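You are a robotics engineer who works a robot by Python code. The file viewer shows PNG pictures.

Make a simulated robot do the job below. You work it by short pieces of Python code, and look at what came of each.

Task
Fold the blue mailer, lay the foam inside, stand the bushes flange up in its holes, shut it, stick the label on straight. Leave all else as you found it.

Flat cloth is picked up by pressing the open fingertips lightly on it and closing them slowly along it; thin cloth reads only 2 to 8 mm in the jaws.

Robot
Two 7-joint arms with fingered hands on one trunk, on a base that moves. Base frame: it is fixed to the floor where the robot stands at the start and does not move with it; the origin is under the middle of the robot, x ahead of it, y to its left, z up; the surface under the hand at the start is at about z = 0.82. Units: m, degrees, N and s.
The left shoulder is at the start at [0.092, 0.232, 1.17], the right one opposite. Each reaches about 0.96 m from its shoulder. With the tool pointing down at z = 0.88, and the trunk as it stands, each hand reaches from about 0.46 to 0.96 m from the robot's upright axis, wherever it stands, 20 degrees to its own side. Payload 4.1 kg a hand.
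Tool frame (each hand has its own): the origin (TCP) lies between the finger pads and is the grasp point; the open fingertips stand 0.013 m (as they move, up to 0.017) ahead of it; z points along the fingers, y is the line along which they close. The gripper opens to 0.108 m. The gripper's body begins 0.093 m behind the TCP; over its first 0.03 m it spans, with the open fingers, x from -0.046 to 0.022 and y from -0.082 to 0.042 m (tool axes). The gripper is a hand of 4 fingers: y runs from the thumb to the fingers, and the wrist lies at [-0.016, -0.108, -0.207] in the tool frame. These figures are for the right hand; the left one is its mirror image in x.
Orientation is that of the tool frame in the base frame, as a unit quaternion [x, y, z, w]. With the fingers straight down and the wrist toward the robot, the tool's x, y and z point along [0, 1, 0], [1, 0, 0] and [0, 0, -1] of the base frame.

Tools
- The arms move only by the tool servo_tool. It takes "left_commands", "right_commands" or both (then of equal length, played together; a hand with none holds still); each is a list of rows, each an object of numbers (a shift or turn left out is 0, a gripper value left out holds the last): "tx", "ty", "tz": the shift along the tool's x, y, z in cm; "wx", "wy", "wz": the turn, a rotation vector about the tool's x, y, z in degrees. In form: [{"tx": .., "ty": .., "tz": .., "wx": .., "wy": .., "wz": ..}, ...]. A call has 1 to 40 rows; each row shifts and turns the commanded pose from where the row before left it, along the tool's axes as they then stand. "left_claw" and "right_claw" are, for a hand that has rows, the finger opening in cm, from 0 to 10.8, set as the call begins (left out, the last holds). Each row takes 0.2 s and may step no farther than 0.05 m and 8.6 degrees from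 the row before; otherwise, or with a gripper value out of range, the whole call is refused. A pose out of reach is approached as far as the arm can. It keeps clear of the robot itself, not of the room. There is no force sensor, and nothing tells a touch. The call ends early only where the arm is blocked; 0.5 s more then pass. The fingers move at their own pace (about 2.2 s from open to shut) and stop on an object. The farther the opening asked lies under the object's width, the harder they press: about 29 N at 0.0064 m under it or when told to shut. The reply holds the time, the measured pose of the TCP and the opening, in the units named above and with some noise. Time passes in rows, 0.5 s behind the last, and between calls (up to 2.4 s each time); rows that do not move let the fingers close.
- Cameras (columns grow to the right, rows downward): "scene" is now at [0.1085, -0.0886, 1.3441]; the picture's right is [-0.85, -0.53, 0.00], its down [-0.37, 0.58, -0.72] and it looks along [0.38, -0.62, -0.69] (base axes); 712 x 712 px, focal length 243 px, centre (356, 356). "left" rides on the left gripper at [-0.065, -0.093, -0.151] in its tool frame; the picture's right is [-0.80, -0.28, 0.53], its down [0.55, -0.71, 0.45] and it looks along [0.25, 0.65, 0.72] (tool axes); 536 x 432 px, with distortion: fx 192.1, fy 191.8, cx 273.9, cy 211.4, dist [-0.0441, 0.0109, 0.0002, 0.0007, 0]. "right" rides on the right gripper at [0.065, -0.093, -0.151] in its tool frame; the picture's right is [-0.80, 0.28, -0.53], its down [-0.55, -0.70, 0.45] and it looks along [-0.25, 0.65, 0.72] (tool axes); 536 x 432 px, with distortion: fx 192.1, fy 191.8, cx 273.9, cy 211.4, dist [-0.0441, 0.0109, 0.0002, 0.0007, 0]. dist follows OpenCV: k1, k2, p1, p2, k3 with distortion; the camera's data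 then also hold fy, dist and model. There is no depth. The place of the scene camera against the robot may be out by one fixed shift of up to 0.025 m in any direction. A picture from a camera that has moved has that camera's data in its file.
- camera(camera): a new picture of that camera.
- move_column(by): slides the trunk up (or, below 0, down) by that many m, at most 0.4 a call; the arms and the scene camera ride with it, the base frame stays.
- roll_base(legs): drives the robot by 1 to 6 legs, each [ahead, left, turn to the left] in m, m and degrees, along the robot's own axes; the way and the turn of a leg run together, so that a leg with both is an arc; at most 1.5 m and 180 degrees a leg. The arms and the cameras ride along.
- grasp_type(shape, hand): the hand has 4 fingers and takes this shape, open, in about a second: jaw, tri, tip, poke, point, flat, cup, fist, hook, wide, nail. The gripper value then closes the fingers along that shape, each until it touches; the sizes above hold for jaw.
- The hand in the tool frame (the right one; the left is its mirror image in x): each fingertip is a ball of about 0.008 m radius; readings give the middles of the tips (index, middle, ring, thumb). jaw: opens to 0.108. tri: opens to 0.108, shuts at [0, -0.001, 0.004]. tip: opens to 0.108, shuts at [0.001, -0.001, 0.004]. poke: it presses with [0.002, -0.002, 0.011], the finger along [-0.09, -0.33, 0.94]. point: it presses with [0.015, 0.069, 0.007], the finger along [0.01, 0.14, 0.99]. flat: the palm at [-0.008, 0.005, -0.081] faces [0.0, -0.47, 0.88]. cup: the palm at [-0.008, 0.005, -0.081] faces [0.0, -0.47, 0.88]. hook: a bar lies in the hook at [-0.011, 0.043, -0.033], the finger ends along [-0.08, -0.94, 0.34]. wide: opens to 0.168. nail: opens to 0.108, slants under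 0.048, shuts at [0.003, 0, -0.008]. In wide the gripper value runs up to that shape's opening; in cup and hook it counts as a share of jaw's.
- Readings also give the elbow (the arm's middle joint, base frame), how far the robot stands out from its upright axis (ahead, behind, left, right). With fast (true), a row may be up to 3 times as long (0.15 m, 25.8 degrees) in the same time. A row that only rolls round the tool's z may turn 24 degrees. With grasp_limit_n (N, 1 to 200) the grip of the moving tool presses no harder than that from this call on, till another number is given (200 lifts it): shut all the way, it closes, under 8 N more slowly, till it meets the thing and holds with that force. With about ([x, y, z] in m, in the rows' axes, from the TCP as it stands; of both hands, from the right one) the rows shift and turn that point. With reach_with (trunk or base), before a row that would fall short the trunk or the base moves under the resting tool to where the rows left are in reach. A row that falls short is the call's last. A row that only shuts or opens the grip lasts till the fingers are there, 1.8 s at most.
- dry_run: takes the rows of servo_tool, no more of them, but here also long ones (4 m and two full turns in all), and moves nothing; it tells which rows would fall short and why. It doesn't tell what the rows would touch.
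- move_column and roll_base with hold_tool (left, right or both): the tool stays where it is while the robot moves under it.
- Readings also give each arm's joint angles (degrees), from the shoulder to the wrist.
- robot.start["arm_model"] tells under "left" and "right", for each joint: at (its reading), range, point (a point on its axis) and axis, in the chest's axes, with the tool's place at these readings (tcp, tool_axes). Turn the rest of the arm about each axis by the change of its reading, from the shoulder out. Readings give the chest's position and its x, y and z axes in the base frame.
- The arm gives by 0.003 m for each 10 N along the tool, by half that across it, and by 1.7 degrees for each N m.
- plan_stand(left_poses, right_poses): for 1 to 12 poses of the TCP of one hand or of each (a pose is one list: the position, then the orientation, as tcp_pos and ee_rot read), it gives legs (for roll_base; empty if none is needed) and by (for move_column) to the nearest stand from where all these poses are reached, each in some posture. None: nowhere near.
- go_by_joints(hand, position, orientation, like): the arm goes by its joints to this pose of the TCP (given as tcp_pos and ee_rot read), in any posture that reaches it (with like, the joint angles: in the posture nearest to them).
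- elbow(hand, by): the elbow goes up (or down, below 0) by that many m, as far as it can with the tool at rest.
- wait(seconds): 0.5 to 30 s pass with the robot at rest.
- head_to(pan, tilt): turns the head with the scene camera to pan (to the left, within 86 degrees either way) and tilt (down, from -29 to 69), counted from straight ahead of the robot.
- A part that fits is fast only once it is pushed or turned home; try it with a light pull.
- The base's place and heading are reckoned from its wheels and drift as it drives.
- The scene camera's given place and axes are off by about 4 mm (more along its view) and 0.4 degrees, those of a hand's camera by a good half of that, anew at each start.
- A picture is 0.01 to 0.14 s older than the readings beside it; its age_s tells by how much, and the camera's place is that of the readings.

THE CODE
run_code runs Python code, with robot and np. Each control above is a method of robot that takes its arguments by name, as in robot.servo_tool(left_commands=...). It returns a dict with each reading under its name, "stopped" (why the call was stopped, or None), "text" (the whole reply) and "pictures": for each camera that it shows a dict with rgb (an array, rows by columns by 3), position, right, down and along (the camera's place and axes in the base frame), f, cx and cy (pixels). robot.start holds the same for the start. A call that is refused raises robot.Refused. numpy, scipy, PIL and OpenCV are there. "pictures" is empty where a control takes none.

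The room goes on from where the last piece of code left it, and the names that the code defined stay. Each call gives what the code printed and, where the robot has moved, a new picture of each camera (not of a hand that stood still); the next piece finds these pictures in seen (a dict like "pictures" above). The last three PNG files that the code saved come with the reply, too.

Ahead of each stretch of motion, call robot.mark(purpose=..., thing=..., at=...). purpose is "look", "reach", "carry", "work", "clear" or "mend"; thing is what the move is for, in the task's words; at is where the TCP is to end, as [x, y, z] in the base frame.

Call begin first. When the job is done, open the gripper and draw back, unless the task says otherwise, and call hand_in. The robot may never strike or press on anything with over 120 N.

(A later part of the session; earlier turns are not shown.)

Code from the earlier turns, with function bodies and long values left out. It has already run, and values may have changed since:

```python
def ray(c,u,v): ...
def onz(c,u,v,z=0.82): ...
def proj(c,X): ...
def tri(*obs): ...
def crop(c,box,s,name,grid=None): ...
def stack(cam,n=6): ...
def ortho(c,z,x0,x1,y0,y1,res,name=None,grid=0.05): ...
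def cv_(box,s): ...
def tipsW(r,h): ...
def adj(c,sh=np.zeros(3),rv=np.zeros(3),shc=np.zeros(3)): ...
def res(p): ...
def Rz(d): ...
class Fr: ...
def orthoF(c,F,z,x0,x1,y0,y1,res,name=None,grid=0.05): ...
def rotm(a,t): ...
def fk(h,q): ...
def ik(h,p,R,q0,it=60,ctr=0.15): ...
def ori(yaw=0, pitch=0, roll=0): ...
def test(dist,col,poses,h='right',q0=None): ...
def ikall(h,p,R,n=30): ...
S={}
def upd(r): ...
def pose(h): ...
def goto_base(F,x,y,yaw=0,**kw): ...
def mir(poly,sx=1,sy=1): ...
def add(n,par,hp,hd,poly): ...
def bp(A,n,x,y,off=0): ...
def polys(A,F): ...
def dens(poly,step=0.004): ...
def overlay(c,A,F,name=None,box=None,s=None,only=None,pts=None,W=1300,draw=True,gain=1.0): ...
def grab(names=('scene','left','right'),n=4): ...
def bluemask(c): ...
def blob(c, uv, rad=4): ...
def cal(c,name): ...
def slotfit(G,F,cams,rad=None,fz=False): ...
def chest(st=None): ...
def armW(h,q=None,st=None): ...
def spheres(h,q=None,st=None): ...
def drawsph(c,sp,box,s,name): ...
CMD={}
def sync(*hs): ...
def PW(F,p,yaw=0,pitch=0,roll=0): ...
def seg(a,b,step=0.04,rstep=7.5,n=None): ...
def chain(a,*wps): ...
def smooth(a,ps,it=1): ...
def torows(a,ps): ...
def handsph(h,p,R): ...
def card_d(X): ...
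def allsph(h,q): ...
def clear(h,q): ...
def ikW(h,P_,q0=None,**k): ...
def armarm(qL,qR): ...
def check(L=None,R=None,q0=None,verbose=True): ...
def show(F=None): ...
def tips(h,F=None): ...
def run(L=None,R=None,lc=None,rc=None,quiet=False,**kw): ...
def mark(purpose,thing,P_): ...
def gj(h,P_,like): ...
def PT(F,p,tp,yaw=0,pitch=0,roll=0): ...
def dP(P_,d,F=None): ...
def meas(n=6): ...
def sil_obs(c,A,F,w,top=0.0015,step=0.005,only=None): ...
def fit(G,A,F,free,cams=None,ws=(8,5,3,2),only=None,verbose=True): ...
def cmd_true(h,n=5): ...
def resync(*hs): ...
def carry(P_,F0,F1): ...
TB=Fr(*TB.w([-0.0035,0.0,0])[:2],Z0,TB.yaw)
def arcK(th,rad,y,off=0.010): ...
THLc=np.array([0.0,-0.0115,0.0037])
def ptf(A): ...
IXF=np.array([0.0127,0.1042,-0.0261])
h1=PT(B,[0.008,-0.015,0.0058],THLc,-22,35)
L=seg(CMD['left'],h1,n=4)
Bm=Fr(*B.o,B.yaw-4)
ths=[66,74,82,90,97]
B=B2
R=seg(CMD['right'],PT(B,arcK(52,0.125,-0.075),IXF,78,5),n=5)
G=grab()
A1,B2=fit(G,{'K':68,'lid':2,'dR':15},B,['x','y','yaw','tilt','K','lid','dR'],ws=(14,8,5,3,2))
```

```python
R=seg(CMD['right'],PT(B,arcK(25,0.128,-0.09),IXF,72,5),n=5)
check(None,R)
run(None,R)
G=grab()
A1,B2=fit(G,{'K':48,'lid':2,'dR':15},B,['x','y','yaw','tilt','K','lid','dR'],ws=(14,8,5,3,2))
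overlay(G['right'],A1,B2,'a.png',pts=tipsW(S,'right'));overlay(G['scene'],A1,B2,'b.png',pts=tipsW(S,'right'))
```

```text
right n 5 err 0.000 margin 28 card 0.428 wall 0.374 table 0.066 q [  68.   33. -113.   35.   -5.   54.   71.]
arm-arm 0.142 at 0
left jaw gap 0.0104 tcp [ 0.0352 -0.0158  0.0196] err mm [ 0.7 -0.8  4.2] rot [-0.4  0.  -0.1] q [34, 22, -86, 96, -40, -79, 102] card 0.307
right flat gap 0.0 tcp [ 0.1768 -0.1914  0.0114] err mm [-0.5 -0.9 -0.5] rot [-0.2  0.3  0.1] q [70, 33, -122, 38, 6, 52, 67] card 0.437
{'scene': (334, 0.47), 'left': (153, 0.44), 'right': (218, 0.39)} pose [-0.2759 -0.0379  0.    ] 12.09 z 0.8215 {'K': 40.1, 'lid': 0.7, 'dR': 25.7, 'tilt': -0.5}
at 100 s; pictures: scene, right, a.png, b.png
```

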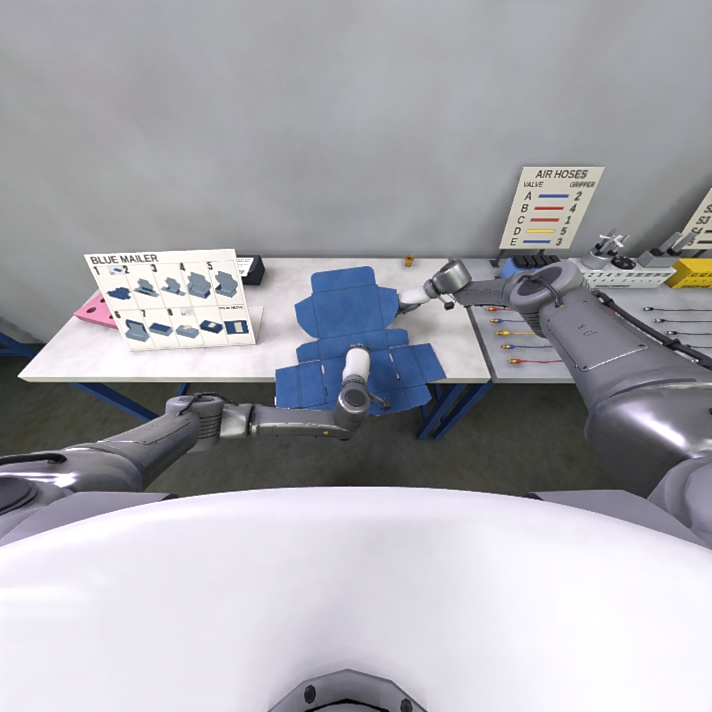

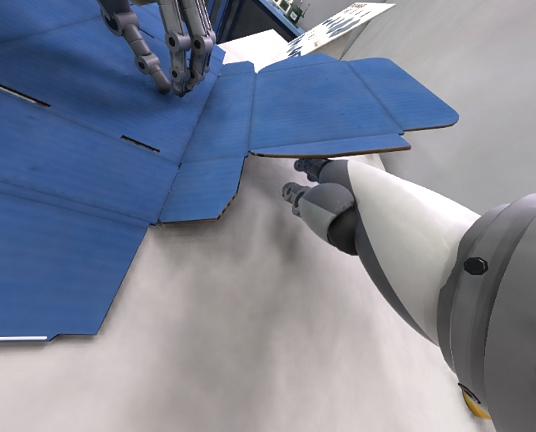

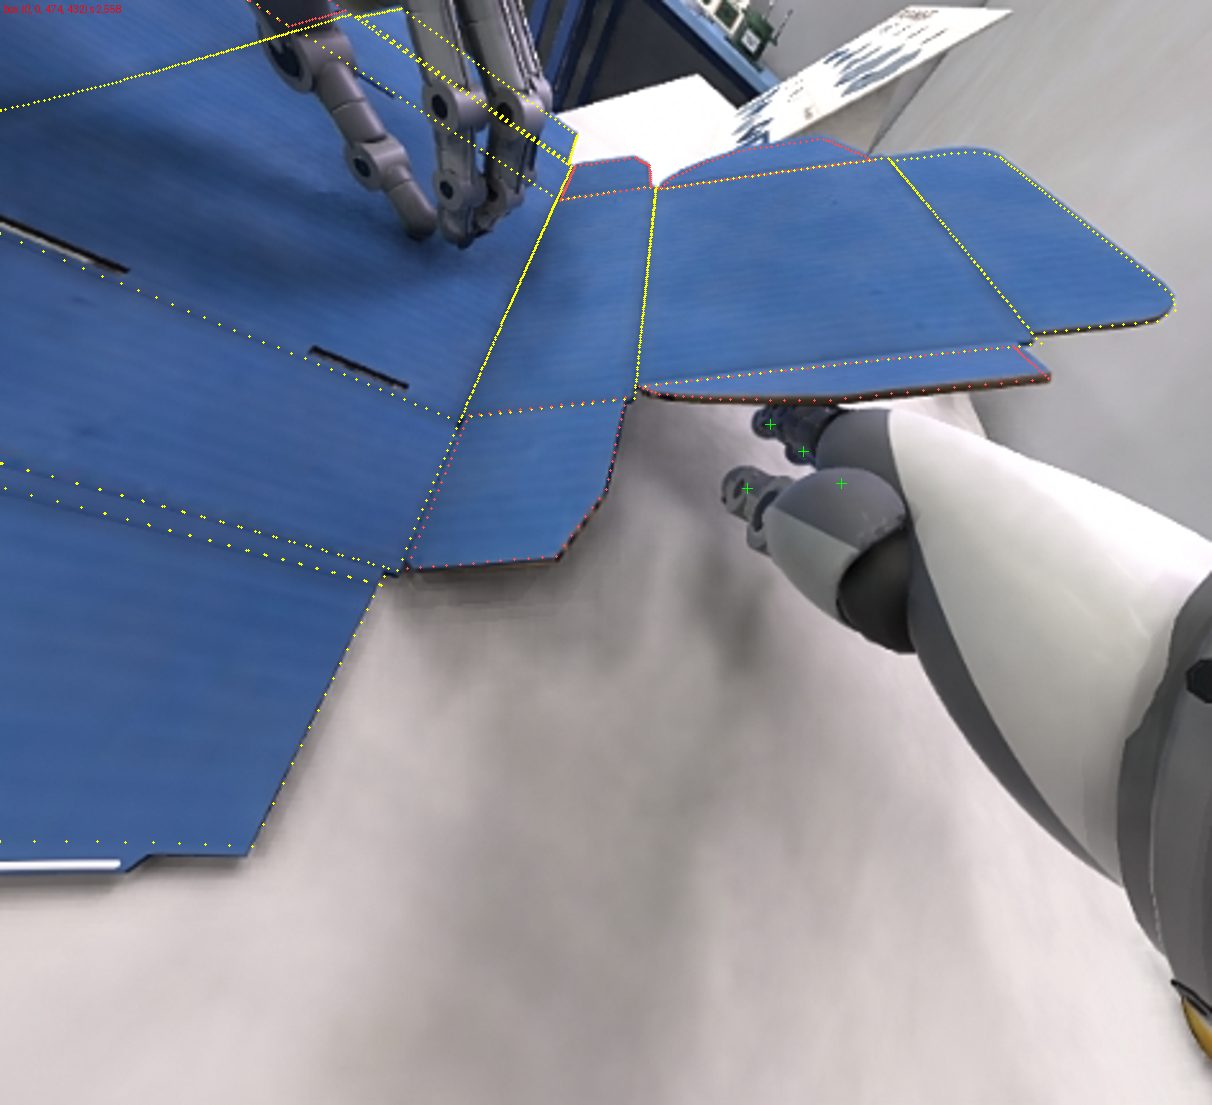

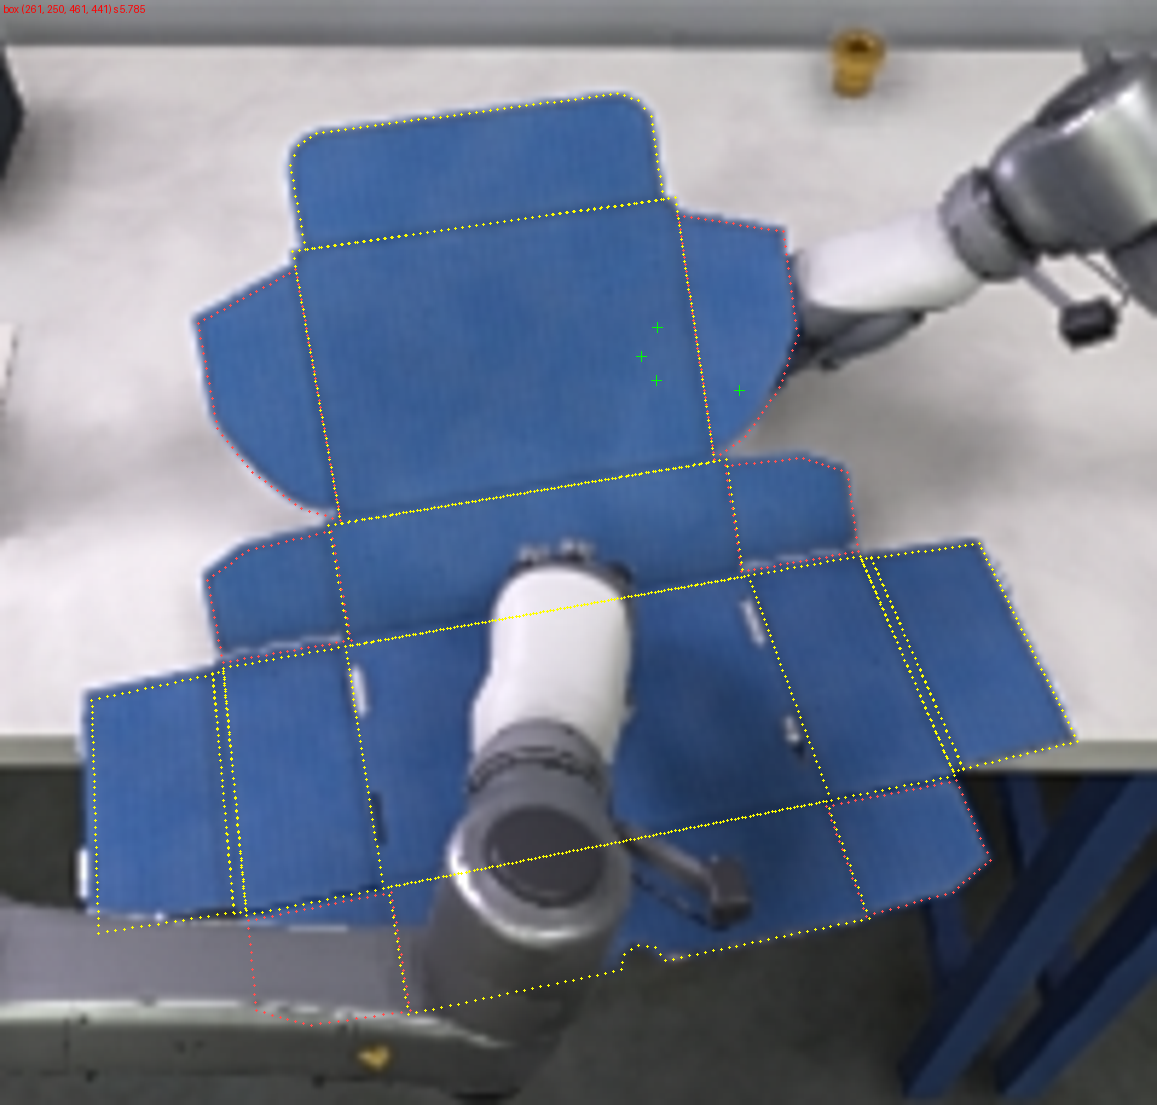

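```python
B=B2;A={k:v for k,v in A1.items() if k!='tilt'}
print(TB.l([*S['robot x, y, heading'][:2],0]),TB.l(B.w([-0.144,0.0,0])))
for yaw,roll in((-100,0),(-100,15),(-100,25)):
    tg=PW(TB,[-0.465,-0.055,-0.006],yaw,0,roll)
    L=chain(CMD['left'],dP(CMD['left'],[-0.01,0,0.03]),dP(tg,[0,0,0.04]),tg);check(L)
    print(robot.dry_run(left_commands=torows(CMD['left'],L))['text'][:300])
```

```text
[-0.7974 -0.0226 -0.8215] [-0.4167 -0.0681  0.    ]
left n 16 err 0.000 margin 16 card 0.280 wall 0.584 table 0.041 q [  67.   34. -117.  123.   20.  -28.   37.]
arm-arm 0.164 at 0
every row is in reach
left fingertips at the last pose, as now bent (base frame): [[-0.04, -0.544, 0.81], [-0.023, -0.552, 0.811], [-0.007, -0.56, 0.815], [-0.023, -0.526, 0.812]]
left n 15 err 0.000 margin 13 card 0.283 wall 0.584 table 0.041 q [  58.   35. -114.  126.    1.  -42.   35.]
arm-arm 0.164 at 0
every row is in reach
left fingertips at the last pose, as now bent (base frame): [[-0.038, -0.545, 0.808], [-0.022, -0.553, 0.814], [-0.007, -0.559, 0.822], [-0.022, -0.526, 0.812]]
left n 15 err 0.000 margin 12 card 0.286 wall 0.584 table 0.041 q [  51.   35. -113.  126.  -11.  -48.   32.]
arm-arm 0.164 at 0
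every row is in reach
left fingertips at the last pose, as now bent (base frame): [[-0.037, -0.546, 0.806], [-0.022, -0.553, 0.815], [-0.009, -0.559, 0.827], [-0.021, -0.527, 0.812]]
at 100 s; pictures: scene
```

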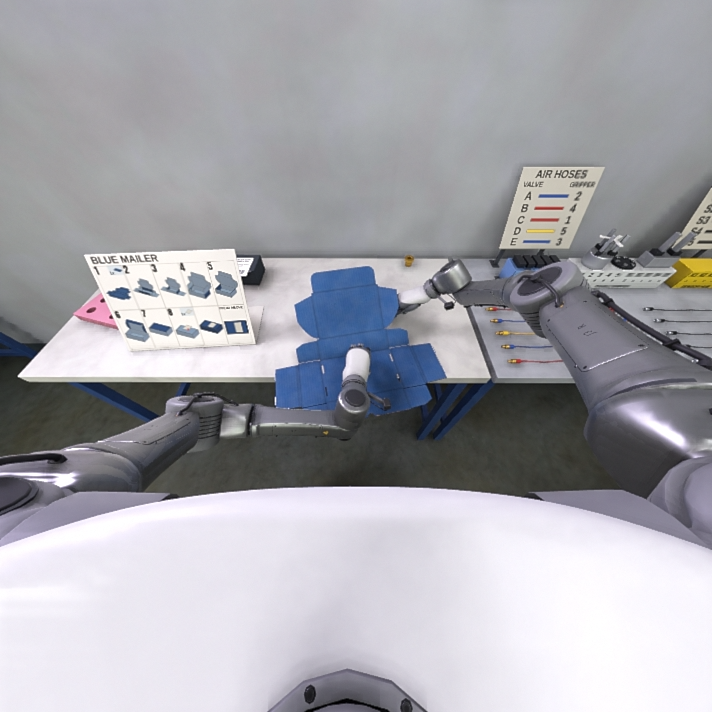

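```python
tg=PW(TB,[-0.467,-0.06,-0.006],-100,0,0)
a0=dP(CMD['left'],[-0.012,0,0.028])
L=smooth(CMD['left'],chain(CMD['left'],a0,dP(tg,[0,0,0.036])))+seg(dP(tg,[0,0,0.036]),tg,n=2)
mark('reach','blue mailer front edge',tg)
run(L[:2],quiet=True);run(L[2:],lc=10.8)
print(tips('left',TB))
Bn=Fr(*TB.w([-0.187,-0.05,0]),TB.yaw)
end=PW(TB,[-0.187-0.144-0.008-0.017,-0.06,-0.006],-100,0,0)
L=seg(CMD['left'],end,n=9);R=seg(CMD['right'],PT(Bn,arcK(20,0.13,-0.10),IXF,70,5),n=8)
check(L,R)
mark('carry','blue mailer',end)
run(L,R)
G=grab()
A1,B2=fit(G,{'K':40,'lid':0,'dR':25},Bn,['x','y','yaw','K','lid','dR'],ws=(14,8,5,3,2))
overlay(G['right'],A1,B2,'a.png',pts=tipsW(S,'right'));overlay(G['scene'],A1,B2,'b.png',pts=tipsW(S,'right'))
```

```text
left jaw gap 0.1057 tcp [-0.1915  0.0164 -0.0056] err mm [ 0.  -2.1  0.4] rot [ 0.2 -0.3 -0.2] q [74, 30, -124, 120, 6, -23, 56] card 0.279
right flat gap 0.1039 tcp [ 0.1792 -0.1919  0.011 ] err mm [ 0.3 -1.1 -0.9] rot [-0.  -0.  -0.1] q [70, 33, -121, 38, 5, 52, 67] card 0.436
[[-0.4855 -0.1184 -0.0097]
 [-0.4675 -0.1235 -0.0094]
 [-0.4494 -0.1276 -0.0058]
 [-0.4483 -0.0024 -0.0076]]
left n 9 err 0.000 margin 22 card 0.279 wall 0.624 table 0.042 q [  81.   30. -125.  106.   23.   -6.   44.]
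right n 8 err 0.066 margin 1 card 0.444 wall 0.313 table 0.058 q [  70.   27. -146.   24.   44.   57.   66.]
arm-arm 0.228 at 5
left jaw gap 0.1055 tcp [-0.1082 -0.0003 -0.0072] err mm [-25.3   4.6  -1.2] rot [ 0.2 -0.3 -0.3] q [79, 30, -125, 109, 13, -9, 53] card 0.281
right flat gap 0.1039 tcp [ 0.2084 -0.2459  0.0038] err mm [-9.2 17.4  1.8] rot [-0.3  0.2 -3.3] q [66, 25, -142, 16, 32, 60, 69] card 0.494
{'scene': (310, 0.46), 'left': (13, 1.58), 'right': (238, 0.32)} pose [-0.2024 -0.0361  0.    ] 10.69 z 0.8215 {'K': 30.2, 'lid': -0.7, 'dR': 23.1}
at 107 s; pictures: scene, right, left, a.png, b.png
```

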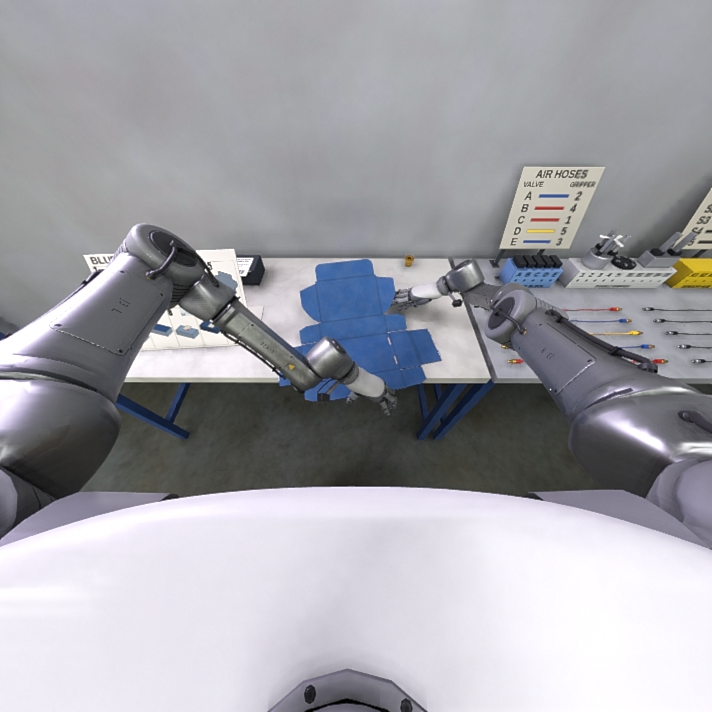

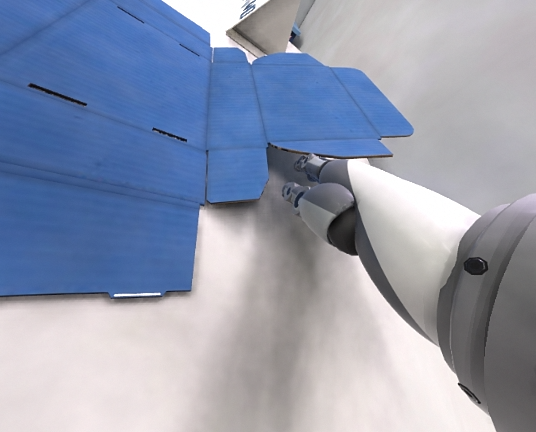

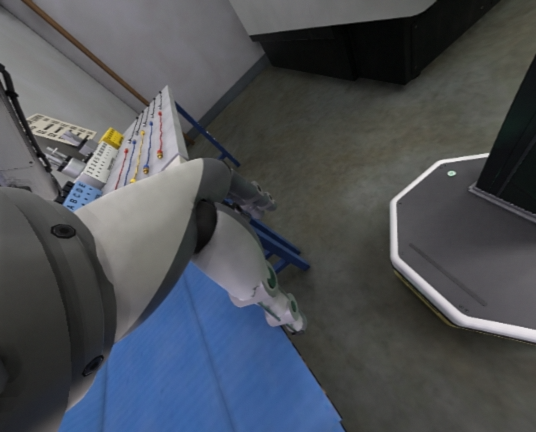

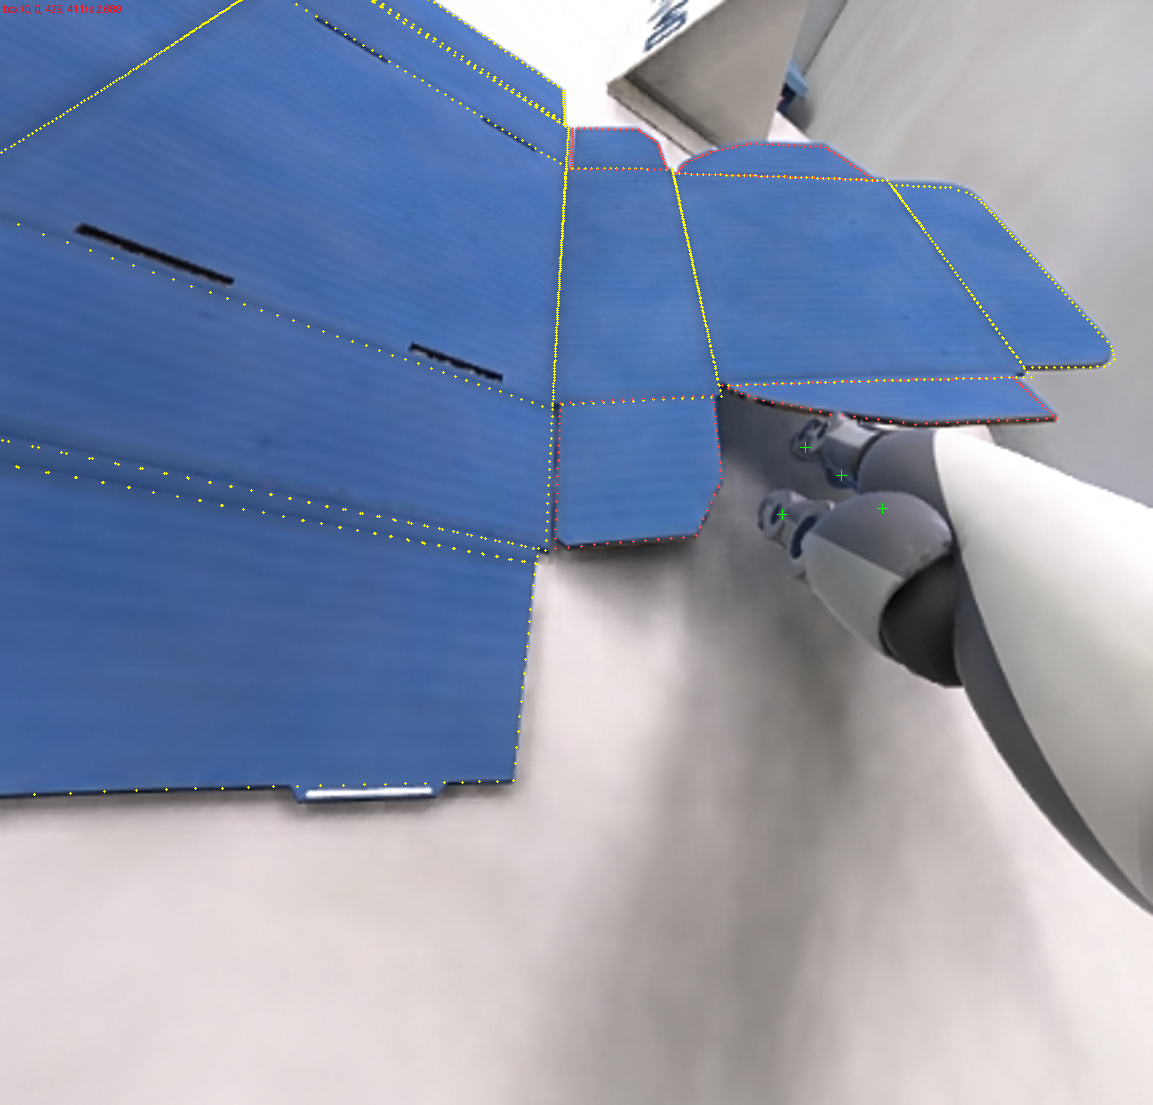

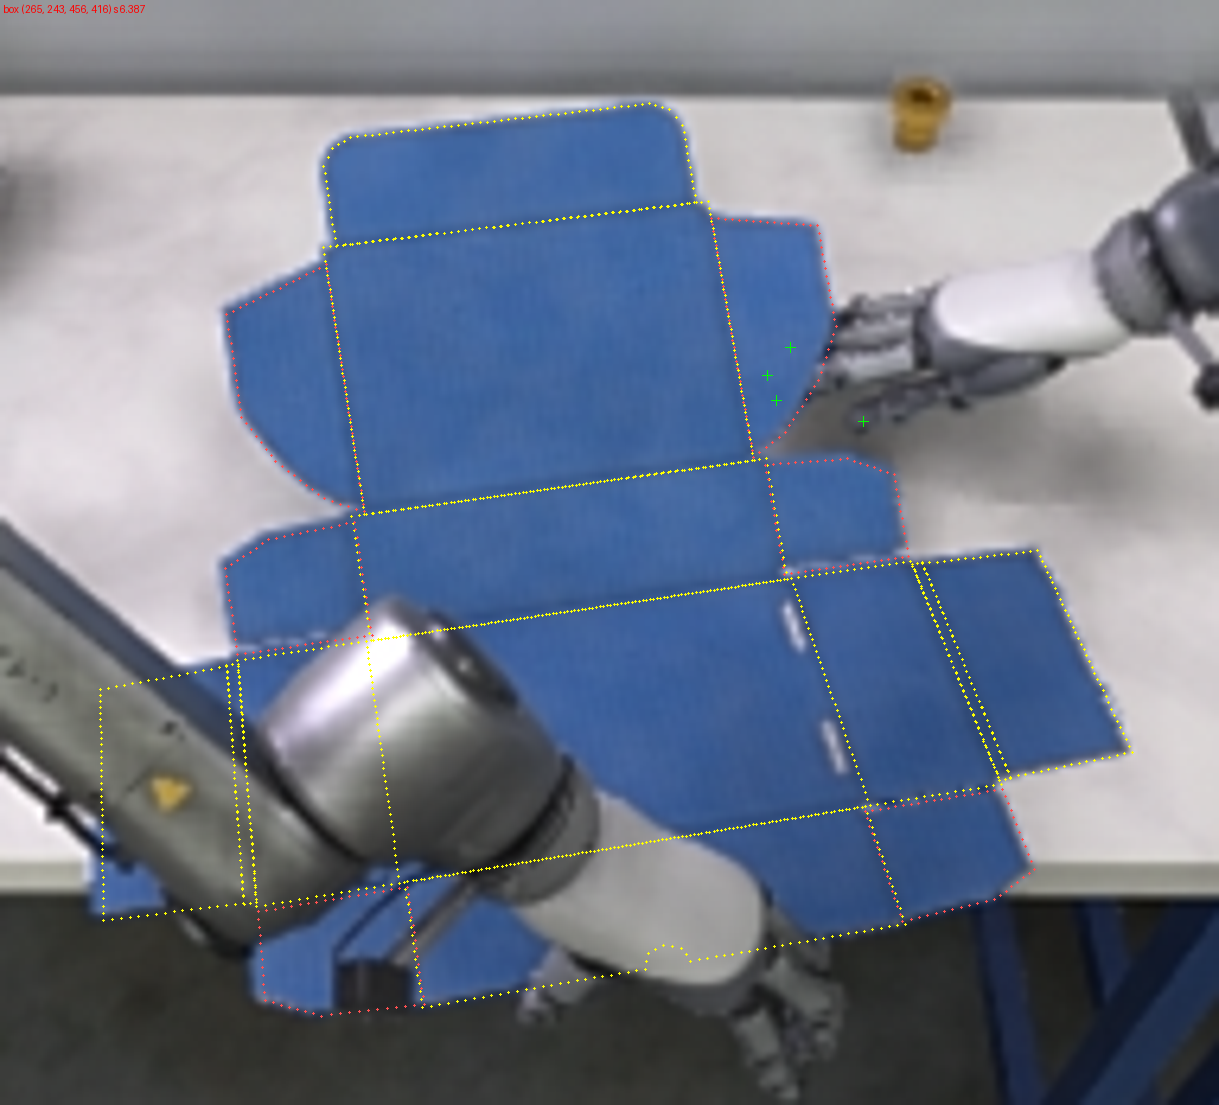

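```python
print(S.get('stopped'),[ (k,v) for k,v in S.items() if 'short' in k or 'row' in k])
def run(L=None,R=None,lc=None,rc=None,quiet=False,**kw):
    n=max(len(L or []),len(R or []));a={}
    if L: L=L+[L[-1]]*(n-len(L))
    if R: R=R+[R[-1]]*(n-len(R))
    for i in range(0,n,40):
        a={}
        if L: a['left_commands']=torows(CMD['left'],L[i:i+40])
        if R: a['right_commands']=torows(CMD['right'],R[i:i+40])
        d=robot.dry_run(**a)['text']
        if 'short' in d and not kw.get('reach_with'): print('NOT RUN:',d[:500]);raise RuntimeError('reach')
        if lc is not None and i==0: a['left_claw']=lc
        if rc is not None and i==0: a['right_claw']=rc
        r=upd(robot.servo_tool(**a,**kw))
        if L: CMD['left']=L[i:i+40][-1]
        if R: CMD['right']=R[i:i+40][-1]
        if r['stopped'] or 'short' in r['text']:
            print('STOPPED',r['stopped']);print([x for x in r['text'].split('\n') if 'short' in x or 'row' in x]);resync();show();raise RuntimeError('stopped')
    if not quiet: show()
    return r
resync();B=B2;show()
print(tips('left',B),tips('right',B))
```

```text
None [('stopped in row 6 (right hand)', 'the arm was blocked; the commanded pose is now the measured one')]
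left jaw gap 0.1055 tcp [-0.1808  0.0089 -0.0072] err mm [-0.4 -0.5 -0.3] rot [0. 0. 0.] q [79, 30, -125, 109, 13, -9, 53] card 0.281
right flat gap 0.1039 tcp [ 0.1418 -0.2289  0.0038] err mm [ 2.7 -1.1 -0.2] rot [0. 0. 0.] q [66, 25, -142, 16, 32, 60, 69] card 0.494
[[-0.2097 -0.043  -0.0113]
 [-0.1929 -0.0513 -0.011 ]
 [-0.1759 -0.0587 -0.0074]
 [-0.1524  0.0628 -0.0085]] [[ 0.1771 -0.1332  0.0399]
 [ 0.2037 -0.1355  0.0352]
 [ 0.2202 -0.1538  0.0392]
 [ 0.1523 -0.1785  0.039 ]]
at 107 s; pictures: scene
```

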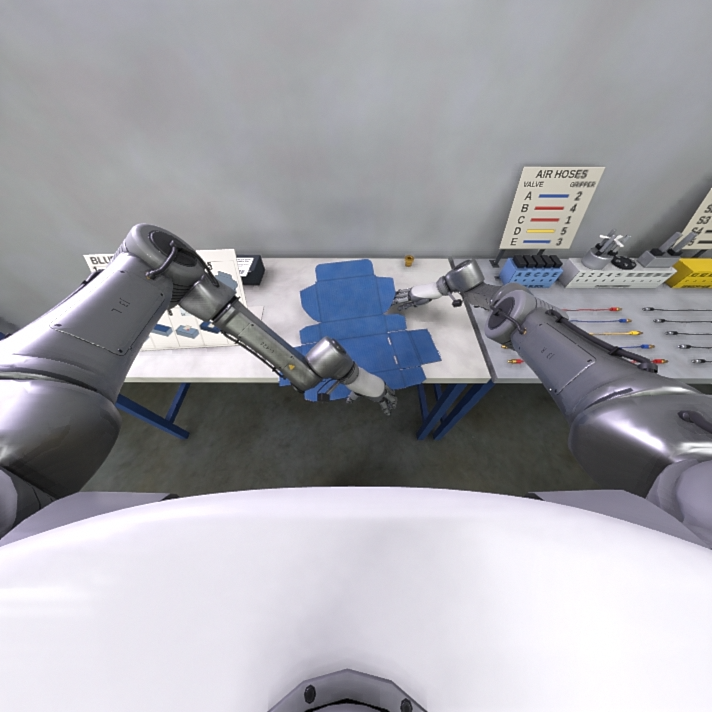

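```python
l1=dP(CMD['left'],[-0.004,0.087,0])
th=np.array([0.0066,-0.0622,0.002])
yb=TB.l(l1[0]+l1[1]@th)[1];print(yb)
end=PT(TB,[-0.185-0.140-0.009,yb+0.005,-0.0085],th,-102,0)
L=chain(CMD['left'],(l1,0.03),(end,0.012));R=seg(CMD['right'],dP(CMD['right'],[-0.004,0,-0.012]),n=3)
check(L,R)
mark('carry','blue mailer',end)
run(L,R)
G=grab()
A1,B2=fit(G,{'K':28,'lid':0,'dR':23},Fr(*TB.w([-0.185,-0.04,0]),TB.yaw+2),['x','y','yaw','K','lid','dR'],['scene','right'],ws=(14,8,5,3,2))
overlay(G['right'],A1,B2,'a.png',pts=tipsW(S,'right'));overlay(G['scene'],A1,B2,'b.png',pts=tipsW(S,'right'))
```

```text
0.08471600656801628
left n 8 err 0.000 margin 17 card 0.247 wall 0.631 table 0.043 q [  80.   40. -130.  109.   14.    1.   44.]
right n 3 err 0.000 margin 8 card 0.494 wall 0.335 table 0.046 q [  65.   25. -139.   16.   28.   60.   68.]
arm-arm 0.255 at 0
left jaw gap 0.1043 tcp [-0.1364  0.0926 -0.0065] err mm [-0.3 -0.6 -0. ] rot [-0.1  0.4  0.2] q [80, 41, -130, 108, 10, 1, 47] card 0.244
right flat gap 0.0001 tcp [ 0.1356 -0.2286 -0.0074] err mm [ 0.5 -0.8  0.6] rot [ 0.4  0.1 -0.1] q [69, 27, -144, 25, 35, 56, 64] card 0.493
{'scene': (306, 0.33), 'right': (234, 0.29)} pose [-0.1751 -0.0256  0.    ] 4.65 z 0.8215 {'K': 30.0, 'lid': -0.5, 'dR': 23.2}
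at 110 s; pictures: scene, right, left, a.png, b.png
```

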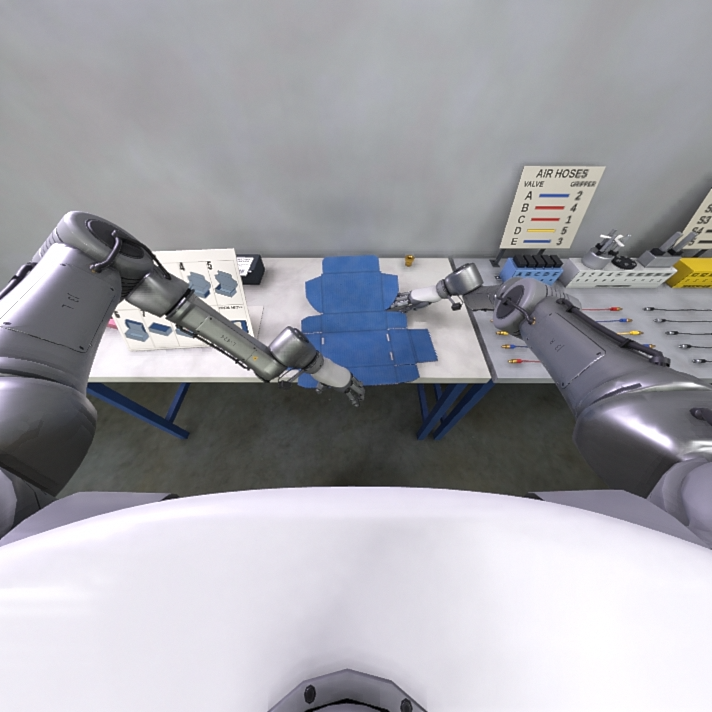

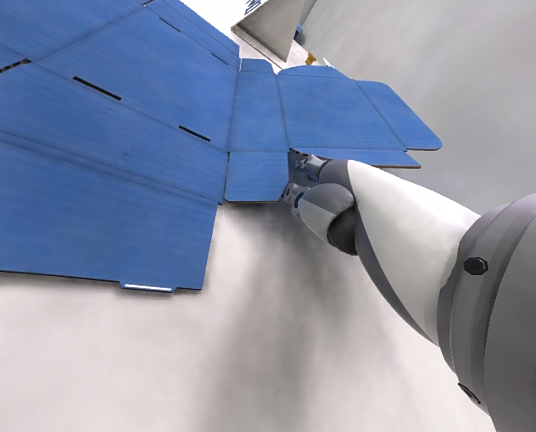

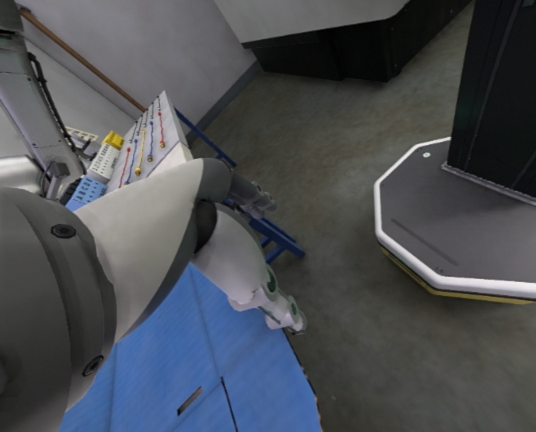

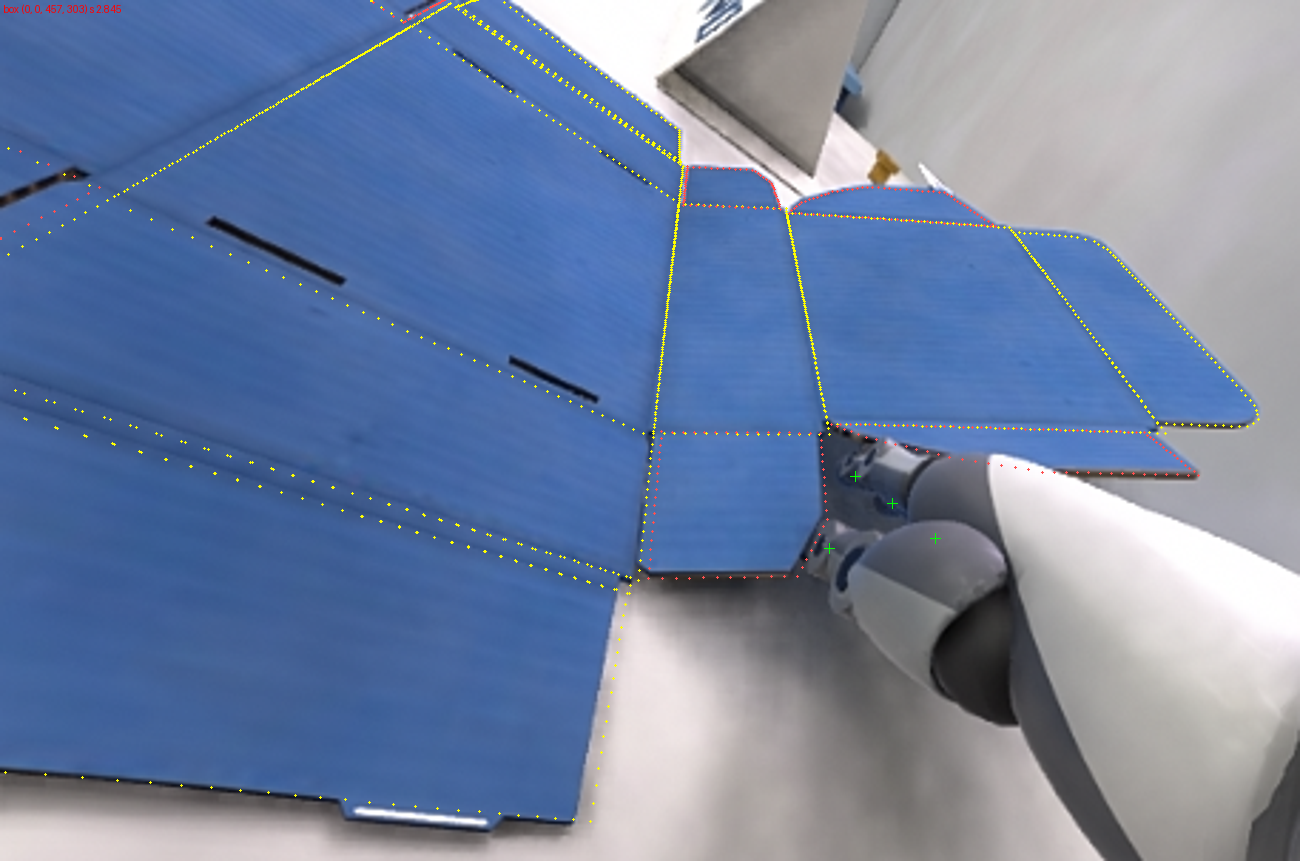

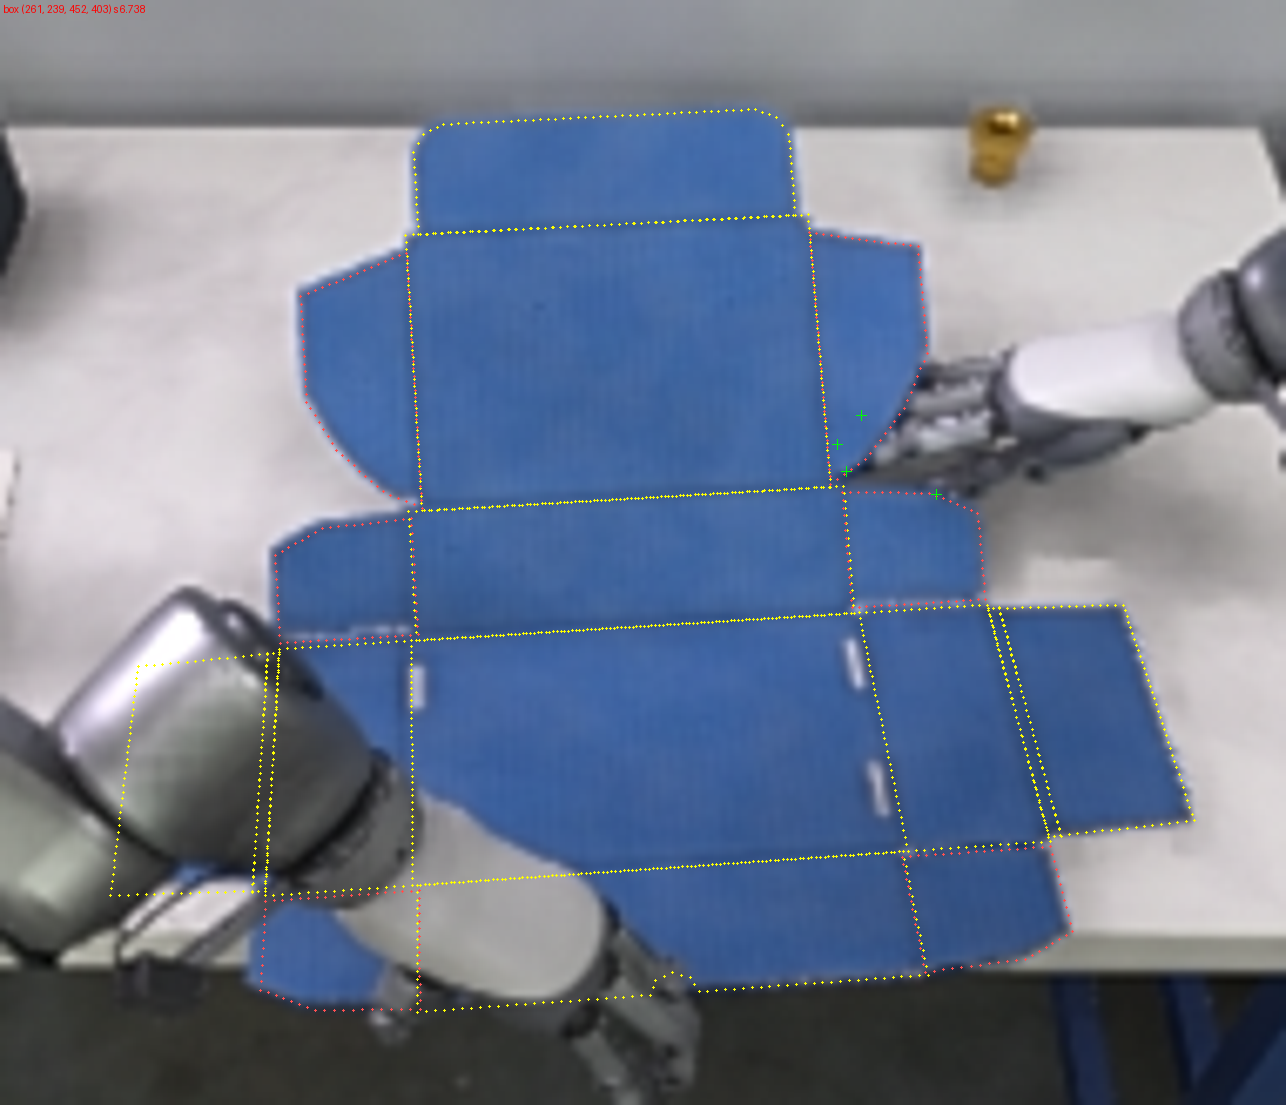

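```python
B=B2;A=dict(A1);EDGE=-0.112
hold=PT(B,[-0.066,-0.025,0.0055],THLc,-20,40)
a0=dP(CMD['left'],[-0.008,0,0.035])
L=smooth(CMD['left'],chain(CMD['left'],a0,dP(hold,[0,0,0.022])))+seg(dP(hold,[0,0,0.022]),hold,n=3)
r1=PT(B,[0.172,-0.085,0.023],IXF,64,5)
ths=np.arange(30,136,7.5)
R=seg(CMD['right'],r1,n=3)
R2=[PT(B,arcK(t,0.113,-0.08),IXF,min(88,64+(t-25)*0.36),5) for t in ths]
q=check(L,R);check(None,R2,q)
print(robot.dry_run(left_commands=torows(CMD['left'],L))['text'][:200]);print(robot.dry_run(right_commands=torows(CMD['right'],R+R2))['text'][:400])
```

```text
left n 17 err 0.000 margin 16 card 0.256 wall 0.573 table -0.012 q [ 11.  15. -58.  91. -60. -44.  85.]
right n 3 err 0.000 margin 9 card 0.457 wall 0.331 table 0.042 q [  69.   28. -129.   30.   20.   46.   71.]
arm-arm 0.196 at 14
right n 15 err 0.000 margin 19 card 0.446 wall 0.322 table 0.069 q [  68.   50. -102.   65.  -25.   48.   76.]
arm-arm 0.105 at 14
every row is in reach
left fingertips at the last pose, as now bent (base frame): [[0.234, -0.631, 0.873], [0.245, -0.616, 0.875], [0.252, -0.599, 0.878], [0.162, -0.571, 0.797]]
every row is in reach
right fingertips at the last pose, as now bent (base frame): [[0.251, -0.663, 0.912], [0.277, -0.657, 0.907], [0.298, -0.671, 0.911], [0.239, -0.712, 0.91]]
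at 110 s; pictures: scene
```

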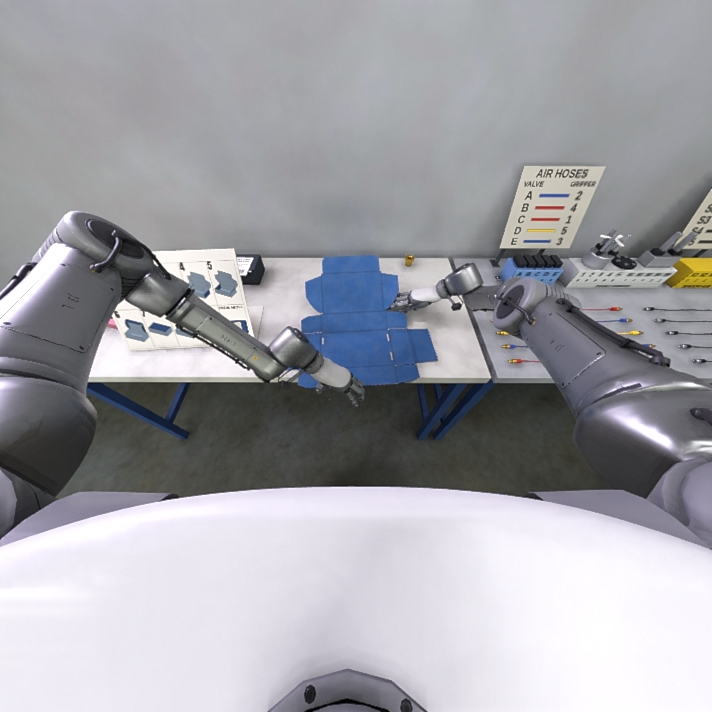

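```python
def table_d(X):
    x=TB.l(X);return x[2] if x[0]>-0.289 else np.hypot(x[0]+0.289,max(0,x[2]))
def clear(h,q):
    sp=allsph(h,q)
    return min(card_d(X)-rr for X,rr in sp),min(0.368-TB.l(X)[0]-rr for X,rr in sp),min(table_d(X)-rr for X,rr in sp[:-3])
a0=dP(CMD['left'],[-0.008,0,0.046])
L=smooth(CMD['left'],chain(CMD['left'],a0,dP(hold,[0,0,0.024])))+seg(dP(hold,[0,0,0.024]),hold,n=3)
check(L,R)
mark('reach','blue mailer floor',hold)
run(L[:2],quiet=True);run(L[2:],[CMD['right']]*(len(L)-5)+R,lc=0.8)
mark('work','blue mailer back wall',R2[-1])
run(None,R2[:11])
G=grab()
A1,B2=fit(G,{'K':105,'lid':5,'dR':23},B,['x','y','yaw','K','lid','dR'],ws=(14,8,5,3,2))
overlay(G['right'],A1,B2,'a.png',pts=tipsW(S,'right'));overlay(G['scene'],A1,B2,'b.png',pts=tipsW(S,'right'))
```

```text
left n 18 err 0.000 margin 16 card 0.255 wall 0.573 table 0.053 q [ 12.  16. -59.  91. -60. -45.  86.]
right n 3 err 0.000 margin 9 card 0.457 wall 0.331 table 0.042 q [  69.   28. -129.   30.   20.   46.   71.]
arm-arm 0.196 at 15
left jaw gap 0.0079 tcp [-0.0598 -0.0286  0.0183] err mm [ 0.1 -1.4  2.6] rot [-0.4 -0.6  0.3] q [17, 19, -65, 92, -58, -49, 91] card 0.339
right flat gap 0.1035 tcp [ 0.1382 -0.1817 -0.0113] err mm [-0.7  0.1  0.8] rot [-0.   0.1  0. ] q [69, 28, -131, 31, 22, 46, 71] card 0.458
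left jaw gap 0.0103 tcp [-0.0608 -0.0302  0.0219] err mm [-0.8 -3.   6.2] rot [-0.5 -0.5  0.3] q [17, 19, -65, 92, -58, -49, 91] card 0.341
right flat gap 0.0002 tcp [ 0.0654 -0.1816  0.082 ] err mm [-0.5  0.3  3.3] rot [0.4 0.4 0.4] q [79, 43, -123, 56, 0, 52, 66] card 0.448
{'scene': (321, 0.91), 'left': (200, 0.93), 'right': (274, 0.58)} pose [-0.1861 -0.0054  0.    ] 9.7 z 0.8215 {'K': 99.7, 'lid': 8.3, 'dR': 14.2}
at 118 s; pictures: scene, right, left, a.png, b.png
```

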